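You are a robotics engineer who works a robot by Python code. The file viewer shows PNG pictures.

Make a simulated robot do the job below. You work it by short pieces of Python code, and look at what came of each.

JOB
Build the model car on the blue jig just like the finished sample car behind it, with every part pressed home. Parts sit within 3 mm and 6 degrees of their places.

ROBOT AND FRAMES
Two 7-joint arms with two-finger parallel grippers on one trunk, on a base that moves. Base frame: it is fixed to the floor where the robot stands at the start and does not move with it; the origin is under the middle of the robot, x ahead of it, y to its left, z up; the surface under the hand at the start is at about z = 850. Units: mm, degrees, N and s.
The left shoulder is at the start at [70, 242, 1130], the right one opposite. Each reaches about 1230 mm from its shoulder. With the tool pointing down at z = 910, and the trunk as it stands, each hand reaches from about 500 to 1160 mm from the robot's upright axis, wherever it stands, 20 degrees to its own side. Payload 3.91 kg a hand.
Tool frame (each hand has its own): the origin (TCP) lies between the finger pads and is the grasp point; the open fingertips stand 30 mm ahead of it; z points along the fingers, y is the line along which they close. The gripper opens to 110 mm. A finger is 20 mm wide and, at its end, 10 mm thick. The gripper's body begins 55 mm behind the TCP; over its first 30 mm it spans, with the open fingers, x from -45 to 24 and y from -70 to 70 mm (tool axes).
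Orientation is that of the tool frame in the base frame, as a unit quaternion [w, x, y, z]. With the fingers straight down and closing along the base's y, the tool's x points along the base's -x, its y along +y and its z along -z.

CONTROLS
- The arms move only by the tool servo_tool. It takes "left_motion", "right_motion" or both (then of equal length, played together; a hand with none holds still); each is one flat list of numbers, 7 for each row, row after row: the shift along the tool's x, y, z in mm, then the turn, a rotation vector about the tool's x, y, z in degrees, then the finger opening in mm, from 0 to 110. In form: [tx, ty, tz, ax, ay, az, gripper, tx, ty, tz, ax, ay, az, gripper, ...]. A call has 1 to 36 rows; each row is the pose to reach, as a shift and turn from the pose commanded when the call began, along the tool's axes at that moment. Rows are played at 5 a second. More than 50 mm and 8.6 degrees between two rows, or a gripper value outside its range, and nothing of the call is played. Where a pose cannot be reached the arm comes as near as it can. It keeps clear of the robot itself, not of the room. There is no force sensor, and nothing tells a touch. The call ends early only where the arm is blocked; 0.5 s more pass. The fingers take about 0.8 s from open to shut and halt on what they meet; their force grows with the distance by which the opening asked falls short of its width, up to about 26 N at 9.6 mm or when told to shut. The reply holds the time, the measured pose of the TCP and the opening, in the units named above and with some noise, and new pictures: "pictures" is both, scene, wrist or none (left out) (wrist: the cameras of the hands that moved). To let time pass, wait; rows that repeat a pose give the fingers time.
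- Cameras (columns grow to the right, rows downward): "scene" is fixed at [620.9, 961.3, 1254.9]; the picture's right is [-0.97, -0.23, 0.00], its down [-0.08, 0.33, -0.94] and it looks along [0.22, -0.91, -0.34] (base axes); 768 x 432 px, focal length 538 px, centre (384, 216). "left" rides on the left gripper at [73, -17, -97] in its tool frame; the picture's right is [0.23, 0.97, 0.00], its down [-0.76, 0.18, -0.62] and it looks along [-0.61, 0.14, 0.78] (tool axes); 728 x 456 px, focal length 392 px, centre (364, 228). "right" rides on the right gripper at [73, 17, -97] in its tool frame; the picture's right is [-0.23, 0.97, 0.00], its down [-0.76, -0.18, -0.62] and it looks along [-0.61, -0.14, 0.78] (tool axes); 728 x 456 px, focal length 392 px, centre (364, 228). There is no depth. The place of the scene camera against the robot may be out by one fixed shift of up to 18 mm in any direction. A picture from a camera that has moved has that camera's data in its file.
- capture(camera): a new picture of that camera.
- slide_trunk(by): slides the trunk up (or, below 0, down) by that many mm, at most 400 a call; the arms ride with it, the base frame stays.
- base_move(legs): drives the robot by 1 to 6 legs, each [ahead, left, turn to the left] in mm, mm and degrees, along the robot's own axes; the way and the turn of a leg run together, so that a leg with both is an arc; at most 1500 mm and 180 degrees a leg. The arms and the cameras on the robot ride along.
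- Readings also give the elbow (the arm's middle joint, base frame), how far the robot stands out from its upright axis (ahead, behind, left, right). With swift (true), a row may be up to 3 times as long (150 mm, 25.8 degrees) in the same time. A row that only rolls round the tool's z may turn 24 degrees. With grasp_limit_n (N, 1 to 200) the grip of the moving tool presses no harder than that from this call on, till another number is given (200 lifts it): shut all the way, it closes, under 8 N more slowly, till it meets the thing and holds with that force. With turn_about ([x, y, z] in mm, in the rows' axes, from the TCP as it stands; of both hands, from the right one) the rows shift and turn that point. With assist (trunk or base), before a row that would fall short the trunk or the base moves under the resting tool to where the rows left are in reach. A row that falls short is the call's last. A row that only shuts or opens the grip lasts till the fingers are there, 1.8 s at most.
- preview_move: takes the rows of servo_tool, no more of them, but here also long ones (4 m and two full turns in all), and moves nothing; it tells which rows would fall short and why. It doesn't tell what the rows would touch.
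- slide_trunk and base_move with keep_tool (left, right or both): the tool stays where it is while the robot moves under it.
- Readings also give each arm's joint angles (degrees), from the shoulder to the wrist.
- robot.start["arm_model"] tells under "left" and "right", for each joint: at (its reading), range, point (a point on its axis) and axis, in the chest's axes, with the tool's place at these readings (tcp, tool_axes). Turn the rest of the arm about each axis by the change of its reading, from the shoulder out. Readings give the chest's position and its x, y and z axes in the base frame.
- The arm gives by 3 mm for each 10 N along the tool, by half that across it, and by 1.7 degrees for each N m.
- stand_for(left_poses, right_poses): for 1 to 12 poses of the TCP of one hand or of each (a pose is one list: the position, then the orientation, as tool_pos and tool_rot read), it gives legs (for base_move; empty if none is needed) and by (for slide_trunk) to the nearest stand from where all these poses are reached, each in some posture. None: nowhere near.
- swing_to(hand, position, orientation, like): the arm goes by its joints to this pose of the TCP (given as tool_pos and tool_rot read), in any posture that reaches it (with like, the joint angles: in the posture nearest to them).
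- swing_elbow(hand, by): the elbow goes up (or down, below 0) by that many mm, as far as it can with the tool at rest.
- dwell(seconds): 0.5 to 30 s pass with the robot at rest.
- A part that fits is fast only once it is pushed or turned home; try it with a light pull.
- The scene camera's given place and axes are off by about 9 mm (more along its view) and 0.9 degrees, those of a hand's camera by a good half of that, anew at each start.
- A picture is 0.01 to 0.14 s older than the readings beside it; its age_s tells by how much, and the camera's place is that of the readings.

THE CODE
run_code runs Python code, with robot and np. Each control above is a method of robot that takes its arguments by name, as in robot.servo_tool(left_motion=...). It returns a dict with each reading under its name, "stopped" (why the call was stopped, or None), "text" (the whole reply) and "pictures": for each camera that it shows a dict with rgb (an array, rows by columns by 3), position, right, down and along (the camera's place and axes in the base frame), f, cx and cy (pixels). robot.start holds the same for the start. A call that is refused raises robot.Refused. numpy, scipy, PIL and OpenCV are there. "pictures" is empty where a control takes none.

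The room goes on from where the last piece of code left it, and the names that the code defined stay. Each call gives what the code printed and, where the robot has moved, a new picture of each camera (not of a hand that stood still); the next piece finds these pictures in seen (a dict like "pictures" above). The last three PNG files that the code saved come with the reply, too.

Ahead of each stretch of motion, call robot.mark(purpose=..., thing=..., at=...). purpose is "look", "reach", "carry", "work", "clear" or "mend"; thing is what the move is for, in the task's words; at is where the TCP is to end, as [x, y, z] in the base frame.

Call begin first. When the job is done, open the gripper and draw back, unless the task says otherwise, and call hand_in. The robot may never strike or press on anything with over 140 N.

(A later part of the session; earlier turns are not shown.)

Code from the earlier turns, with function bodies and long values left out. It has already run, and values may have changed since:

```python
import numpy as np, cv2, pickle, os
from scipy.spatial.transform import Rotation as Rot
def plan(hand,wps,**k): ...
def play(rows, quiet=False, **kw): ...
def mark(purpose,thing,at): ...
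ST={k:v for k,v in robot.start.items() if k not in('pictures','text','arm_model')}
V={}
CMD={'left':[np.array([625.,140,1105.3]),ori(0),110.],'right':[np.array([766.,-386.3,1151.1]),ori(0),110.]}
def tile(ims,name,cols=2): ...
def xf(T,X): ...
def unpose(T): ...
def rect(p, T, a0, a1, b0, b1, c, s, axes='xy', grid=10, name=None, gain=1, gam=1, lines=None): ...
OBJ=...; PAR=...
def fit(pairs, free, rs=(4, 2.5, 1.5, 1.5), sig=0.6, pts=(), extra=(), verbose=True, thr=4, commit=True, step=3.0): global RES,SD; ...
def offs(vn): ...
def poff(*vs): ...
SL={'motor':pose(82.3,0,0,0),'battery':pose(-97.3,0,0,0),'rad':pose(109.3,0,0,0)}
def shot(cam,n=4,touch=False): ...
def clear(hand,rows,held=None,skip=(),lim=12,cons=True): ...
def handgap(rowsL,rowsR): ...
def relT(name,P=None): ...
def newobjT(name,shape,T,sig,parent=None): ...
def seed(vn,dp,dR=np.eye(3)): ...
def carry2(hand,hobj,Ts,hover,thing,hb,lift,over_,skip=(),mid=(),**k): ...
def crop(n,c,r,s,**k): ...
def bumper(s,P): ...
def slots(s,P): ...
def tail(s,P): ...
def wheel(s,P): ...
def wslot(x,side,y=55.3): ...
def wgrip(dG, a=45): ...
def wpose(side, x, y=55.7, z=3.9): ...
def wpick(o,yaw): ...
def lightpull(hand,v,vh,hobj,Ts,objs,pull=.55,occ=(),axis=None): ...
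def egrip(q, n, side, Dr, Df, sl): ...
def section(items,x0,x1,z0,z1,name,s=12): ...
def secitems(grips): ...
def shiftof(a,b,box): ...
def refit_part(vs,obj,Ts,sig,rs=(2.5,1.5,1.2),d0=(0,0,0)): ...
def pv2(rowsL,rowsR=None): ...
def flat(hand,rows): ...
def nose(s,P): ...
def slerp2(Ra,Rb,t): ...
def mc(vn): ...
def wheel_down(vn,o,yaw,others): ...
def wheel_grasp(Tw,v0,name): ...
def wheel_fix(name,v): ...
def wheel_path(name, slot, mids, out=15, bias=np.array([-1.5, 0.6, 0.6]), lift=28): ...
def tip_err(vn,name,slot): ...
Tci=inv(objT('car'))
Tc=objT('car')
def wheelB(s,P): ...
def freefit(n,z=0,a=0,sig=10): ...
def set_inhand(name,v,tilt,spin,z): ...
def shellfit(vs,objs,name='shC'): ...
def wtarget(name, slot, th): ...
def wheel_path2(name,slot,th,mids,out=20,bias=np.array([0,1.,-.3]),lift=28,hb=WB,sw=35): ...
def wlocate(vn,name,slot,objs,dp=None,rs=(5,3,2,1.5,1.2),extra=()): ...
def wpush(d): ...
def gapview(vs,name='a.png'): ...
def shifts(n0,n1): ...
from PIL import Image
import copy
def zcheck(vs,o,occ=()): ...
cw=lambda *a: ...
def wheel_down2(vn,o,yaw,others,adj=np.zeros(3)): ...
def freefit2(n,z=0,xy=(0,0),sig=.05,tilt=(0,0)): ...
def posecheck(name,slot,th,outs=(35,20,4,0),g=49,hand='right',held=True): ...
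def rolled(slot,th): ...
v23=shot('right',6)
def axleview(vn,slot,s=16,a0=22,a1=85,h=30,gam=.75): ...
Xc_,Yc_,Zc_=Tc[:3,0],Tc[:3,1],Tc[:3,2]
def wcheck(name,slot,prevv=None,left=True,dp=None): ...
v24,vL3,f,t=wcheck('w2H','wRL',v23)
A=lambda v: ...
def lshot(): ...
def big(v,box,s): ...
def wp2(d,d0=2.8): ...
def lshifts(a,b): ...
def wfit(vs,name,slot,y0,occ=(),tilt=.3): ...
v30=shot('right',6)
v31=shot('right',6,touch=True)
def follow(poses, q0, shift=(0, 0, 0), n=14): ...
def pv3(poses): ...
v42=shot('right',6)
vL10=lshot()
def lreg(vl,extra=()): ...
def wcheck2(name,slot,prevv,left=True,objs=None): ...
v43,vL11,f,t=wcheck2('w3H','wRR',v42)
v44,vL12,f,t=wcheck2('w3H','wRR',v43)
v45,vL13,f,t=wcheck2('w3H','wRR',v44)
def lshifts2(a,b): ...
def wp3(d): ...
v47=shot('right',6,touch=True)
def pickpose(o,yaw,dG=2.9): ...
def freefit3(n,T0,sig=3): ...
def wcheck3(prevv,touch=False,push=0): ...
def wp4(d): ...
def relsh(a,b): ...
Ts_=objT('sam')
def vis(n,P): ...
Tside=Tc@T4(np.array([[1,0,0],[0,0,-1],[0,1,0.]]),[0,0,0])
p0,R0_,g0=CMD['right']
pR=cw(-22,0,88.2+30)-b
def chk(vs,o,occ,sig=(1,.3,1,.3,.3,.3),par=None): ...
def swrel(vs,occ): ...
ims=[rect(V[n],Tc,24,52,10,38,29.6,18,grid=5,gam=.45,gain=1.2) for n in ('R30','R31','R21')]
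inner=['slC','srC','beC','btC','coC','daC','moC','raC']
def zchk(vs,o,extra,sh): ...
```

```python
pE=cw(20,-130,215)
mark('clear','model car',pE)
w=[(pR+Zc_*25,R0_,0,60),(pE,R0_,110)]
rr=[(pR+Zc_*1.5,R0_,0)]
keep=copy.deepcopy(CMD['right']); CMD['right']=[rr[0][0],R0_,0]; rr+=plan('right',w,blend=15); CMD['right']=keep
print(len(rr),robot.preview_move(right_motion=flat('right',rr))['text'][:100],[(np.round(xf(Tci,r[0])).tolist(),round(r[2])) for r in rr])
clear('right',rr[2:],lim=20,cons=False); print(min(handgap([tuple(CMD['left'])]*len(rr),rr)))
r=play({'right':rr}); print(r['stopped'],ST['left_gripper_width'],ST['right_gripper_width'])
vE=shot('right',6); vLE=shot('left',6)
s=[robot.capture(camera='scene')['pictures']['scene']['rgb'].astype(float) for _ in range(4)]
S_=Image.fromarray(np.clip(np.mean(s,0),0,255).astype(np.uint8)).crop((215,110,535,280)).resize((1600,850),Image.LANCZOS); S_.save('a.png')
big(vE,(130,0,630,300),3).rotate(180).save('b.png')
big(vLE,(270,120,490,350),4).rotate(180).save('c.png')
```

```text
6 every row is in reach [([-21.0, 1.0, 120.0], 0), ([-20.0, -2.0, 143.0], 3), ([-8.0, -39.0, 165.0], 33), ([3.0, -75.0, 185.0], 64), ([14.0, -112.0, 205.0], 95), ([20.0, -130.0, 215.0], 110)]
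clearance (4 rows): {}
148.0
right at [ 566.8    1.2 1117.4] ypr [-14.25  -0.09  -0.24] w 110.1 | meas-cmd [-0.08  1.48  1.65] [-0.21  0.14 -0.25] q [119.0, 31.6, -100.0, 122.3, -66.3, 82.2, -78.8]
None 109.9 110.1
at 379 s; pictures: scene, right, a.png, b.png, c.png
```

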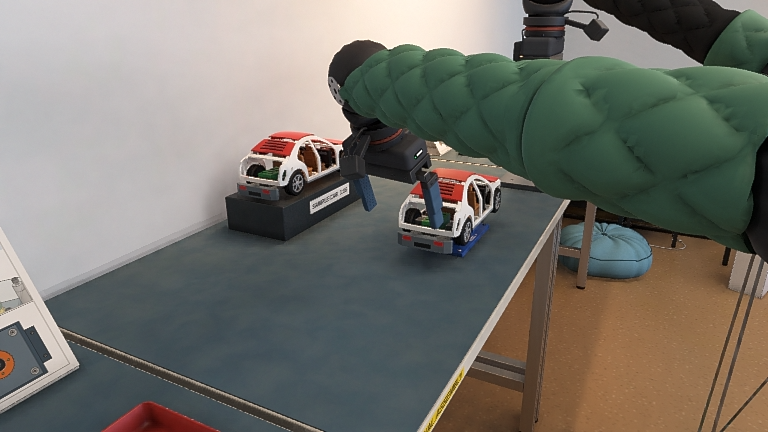

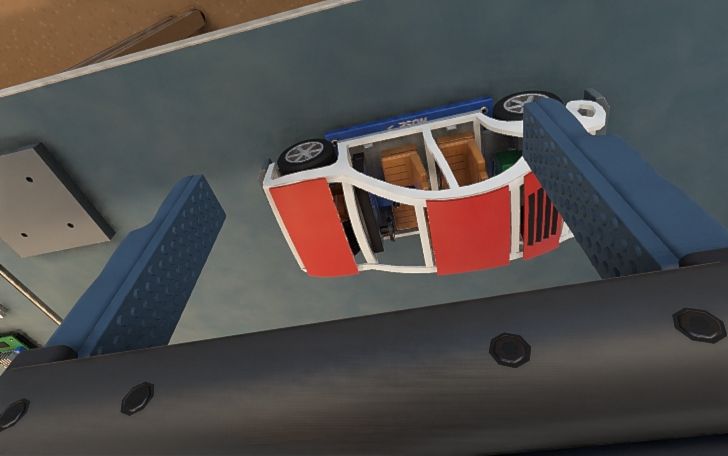

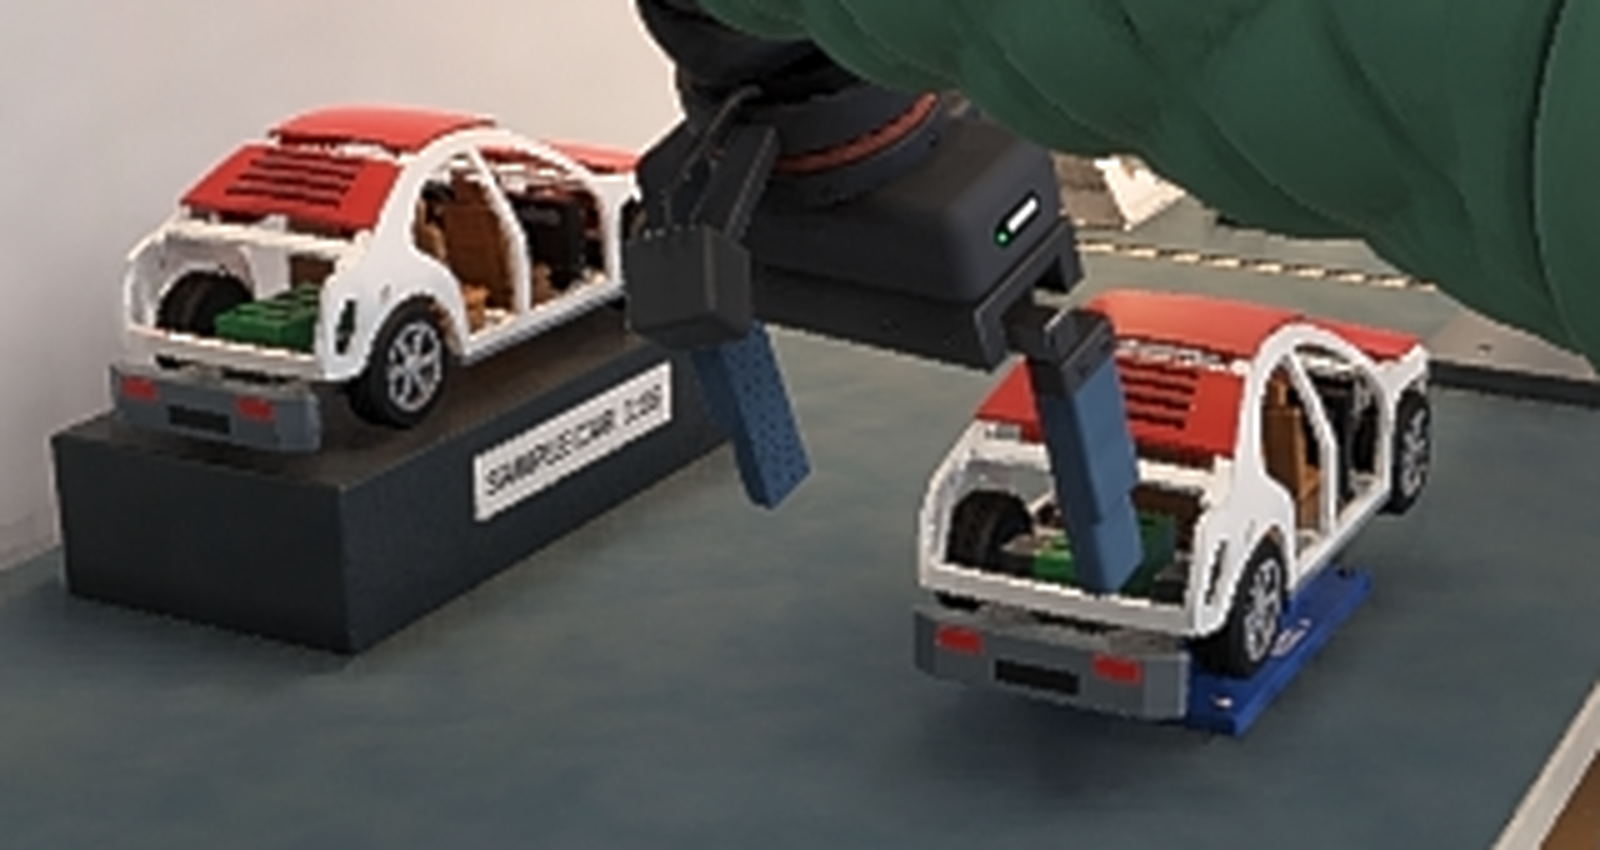

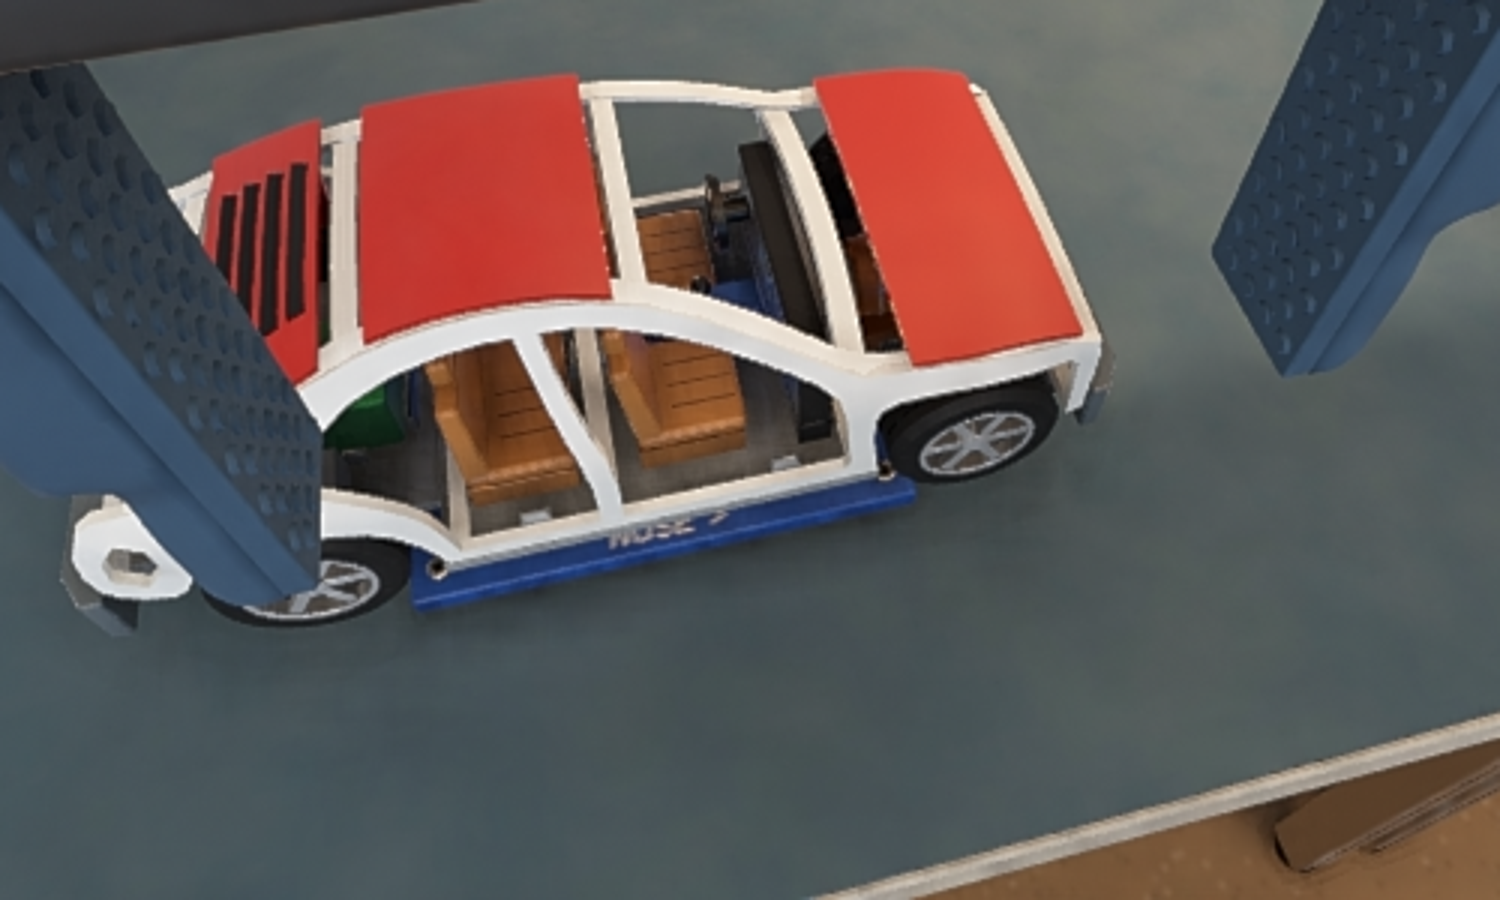

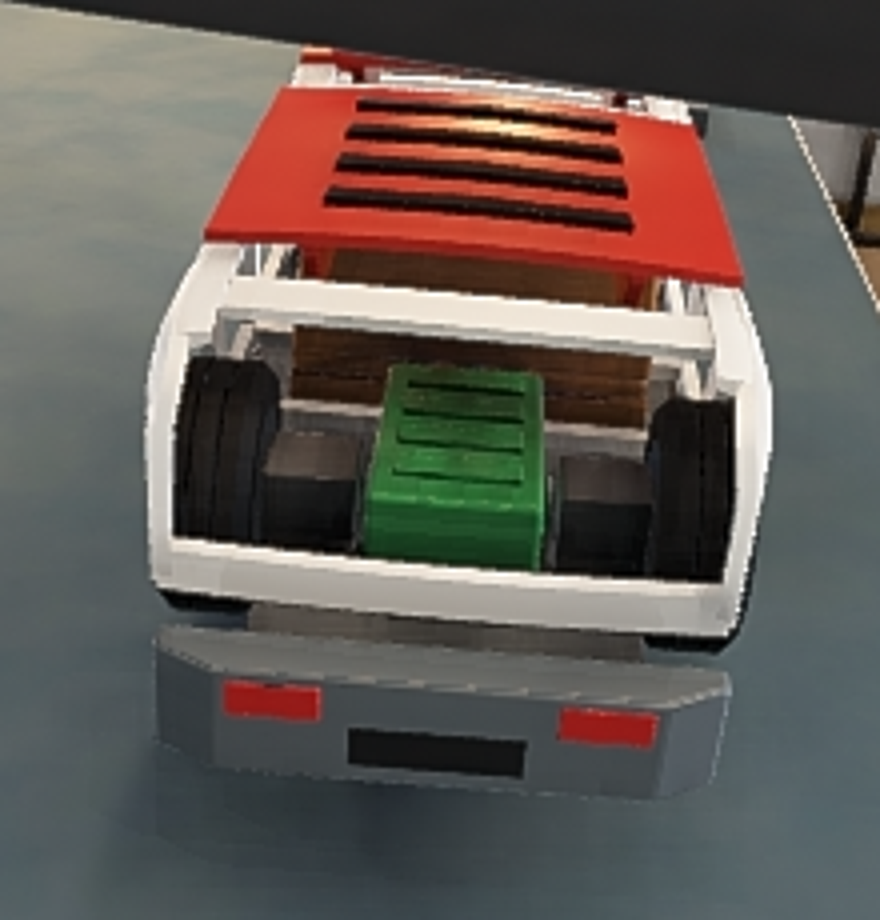

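```python
tile([big(n,(0,0,728,330),1).rotate(180).resize((1092,495)) for n in ('R2','R3','R4',vE)],'a.png',cols=2)
s0=robot.start['pictures']['scene']['rgb']; tile([Image.fromarray(s0),Image.fromarray(s[0].astype(np.uint8))],'b.png',cols=2)
seed(vE,mc(vE)[0]+[0,-1,-.6],Rot.from_rotvec(mc(vE)[1],degrees=True).as_matrix())
fit({vE:['jig','car','w3C','w4C','rbC','fbC','srC','beC','~shY','~rfC','~hdC','~lvC','~daC','~slC']},['v_'+vE+'.'],rs=(4,3,2,1.5,1.2),step=2); poff(vE)
seed(vLE,*offs(vL10)); lreg(vLE,['~w3C'])
newobjT('sh2',OBJ['shC']['shape'],relT('shY'),(1,2,1,2,1,1),'car')
fit({vE:['sh2','~rfC','~hdC','~lvC','~daC','~srC','~beC','~slC'],vLE:['sh2','~lvC','~rfC','~btC','~w2C','~w3C']},['sh2.'],rs=(2.5,2,1.5,1.2),step=2); print('shell',np.round(unpose(relT('sh2')),2),'sample',np.round(unpose(relT('shS')),2))
from scipy.spatial import cKDTree
for h in ('left','right'): print(h,end=' '); clear(h,[tuple(CMD[h])],lim=200,cons=False)
```

```text
R105/jig 60/60 0.13 | R105/car 62/74 0.30 | R105/w3C 57/57 0.30 | R105/w4C 93/93 0.23 | R105/rbC 9/9 0.14 | R105/fbC 7/7 0.48 | R105/srC 38/40 0.29 | R105/beC 37/38 0.37
R105 true-cmd [-0.48  0.52  0.99] [-0.24  0.17 -0.21]
L117/car 112/165 0.57 | L117/rbC 236/241 0.30 | L117/btC 84/95 0.36
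L117 true-cmd [-2.78  2.29 -0.77] [ 0.4  -0.29 -0.45]
R105/sh2 659/729 0.24 | L117/sh2 272/298 0.56
shell [-1.34  0.68 -0.13 -0.26 -0.09 -0.12] sample [-1.69  0.    0.    0.    0.    0.  ]
left clearance (1 rows): {('housing', 'table'): (198.2, 0), ('housing', 'car'): (153.6, 0), ('back', 'car'): (152.1, 0), ('flange', 'car'): (190.5, 0), ('camera', 'table'): (198.5, 0), ('fingers', 'table'): (124.6, 0), ('fingers', 'car'): (86.2, 0)}
right clearance (1 rows): {('housing', 'car'): (195.7, 0), ('back', 'car'): (189.3, 0), ('fingers', 'car'): (127.9, 0)}
at 379 s; pictures: b.png
```

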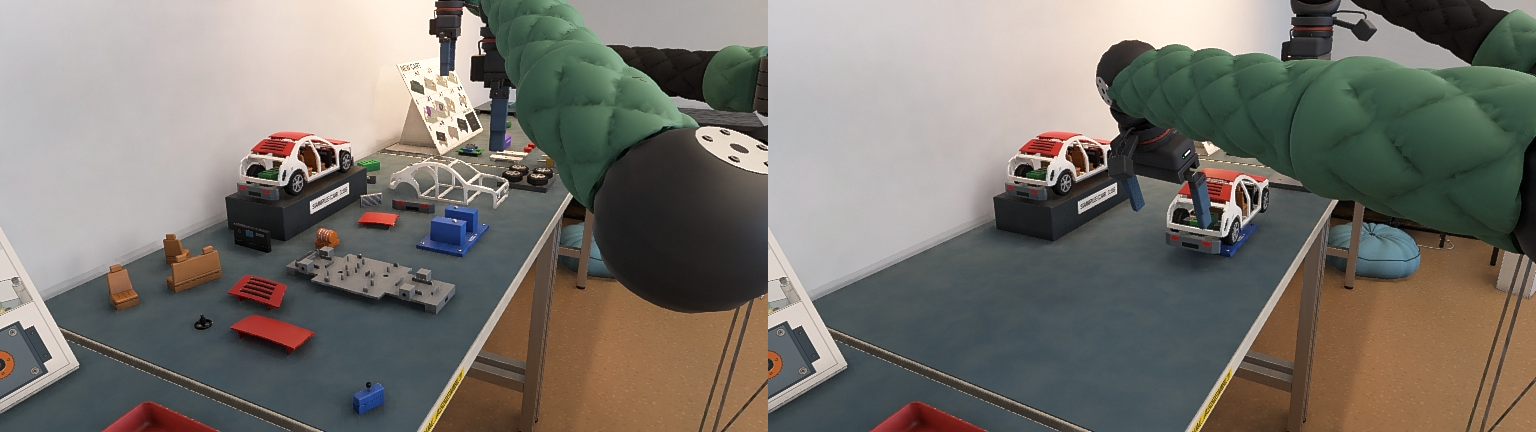

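```python
tile([big(n,(0,0,728,330),1).rotate(180).resize((1092,495)) for n in ('R2','R3','R4',vE)],'cmp.png',cols=2)
```

```text
at 379 s; pictures: none, as the robot has not moved
```

View /workdir/runs/start0/cmp.png

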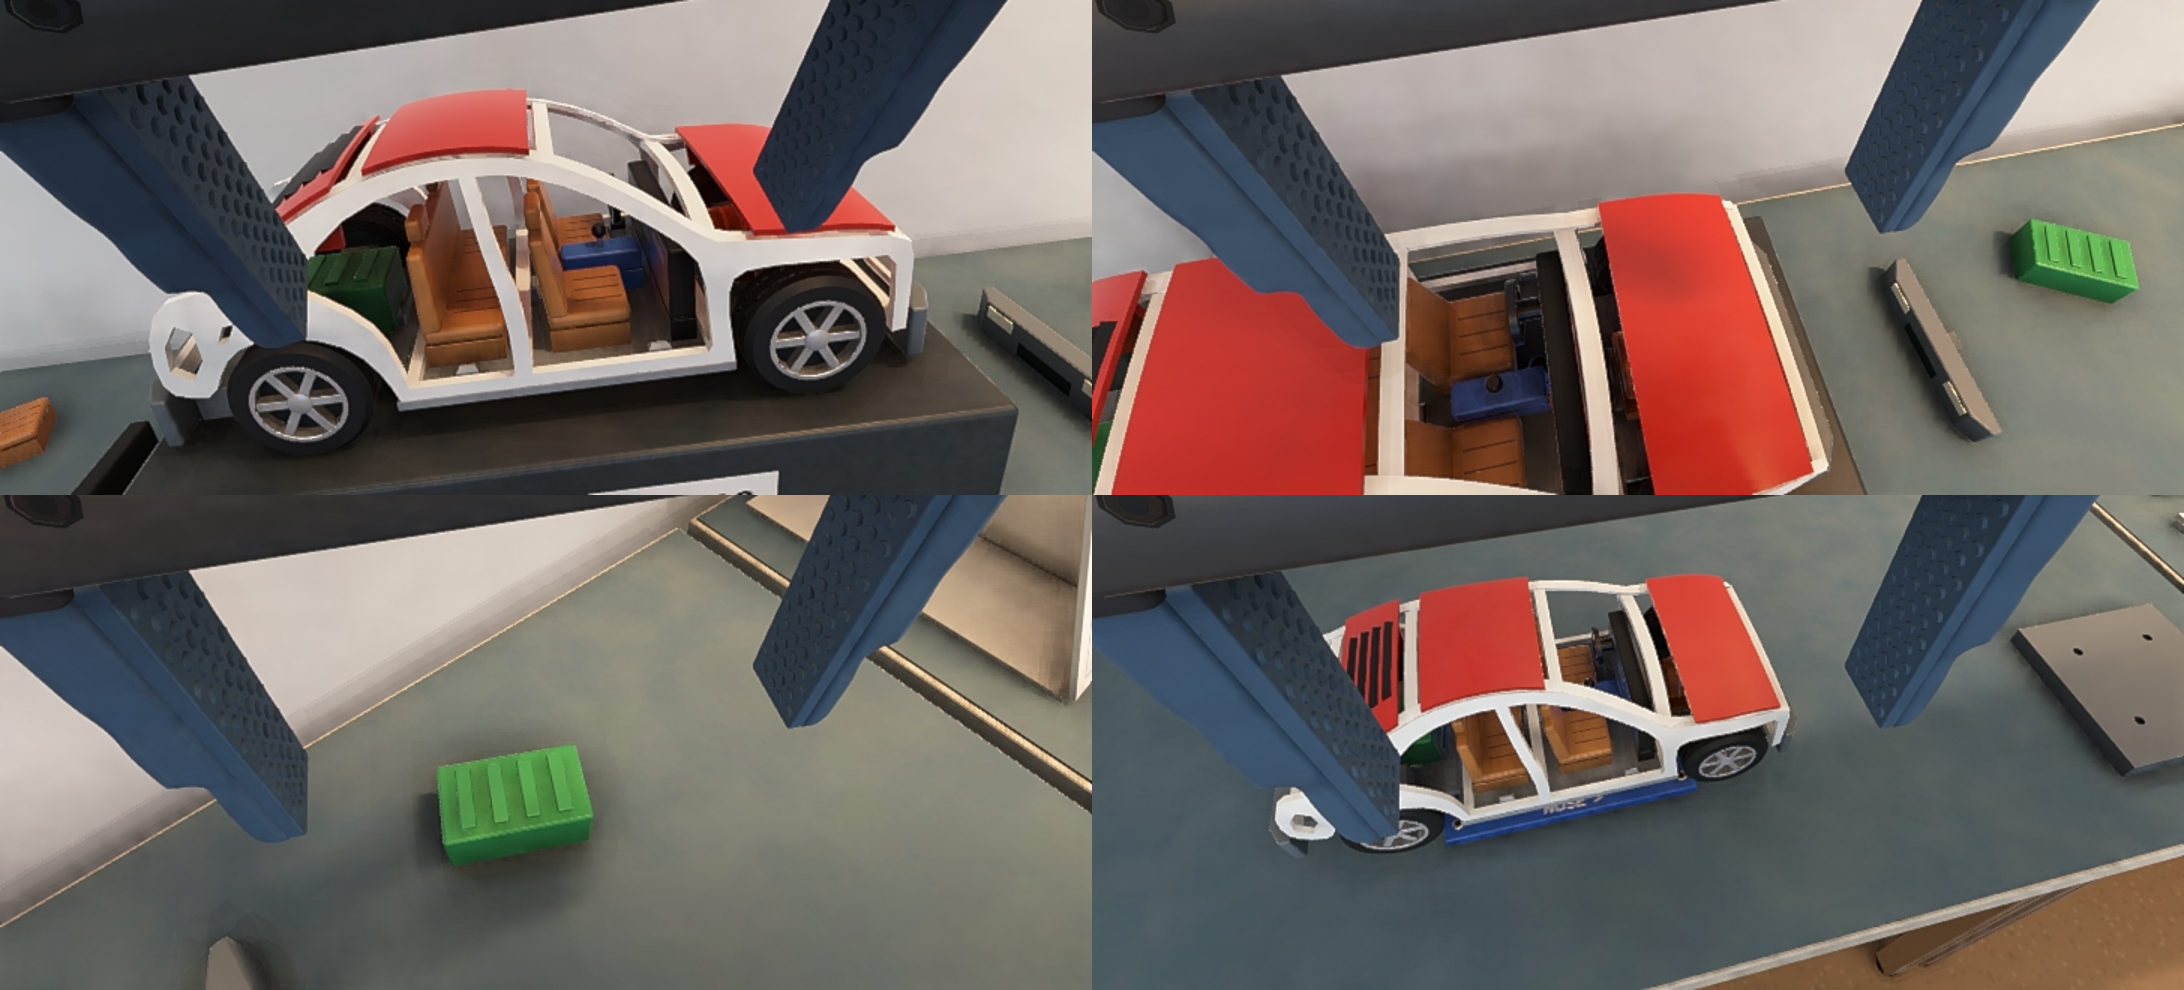

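Request:
hand_in()

```text
Handed in.
```

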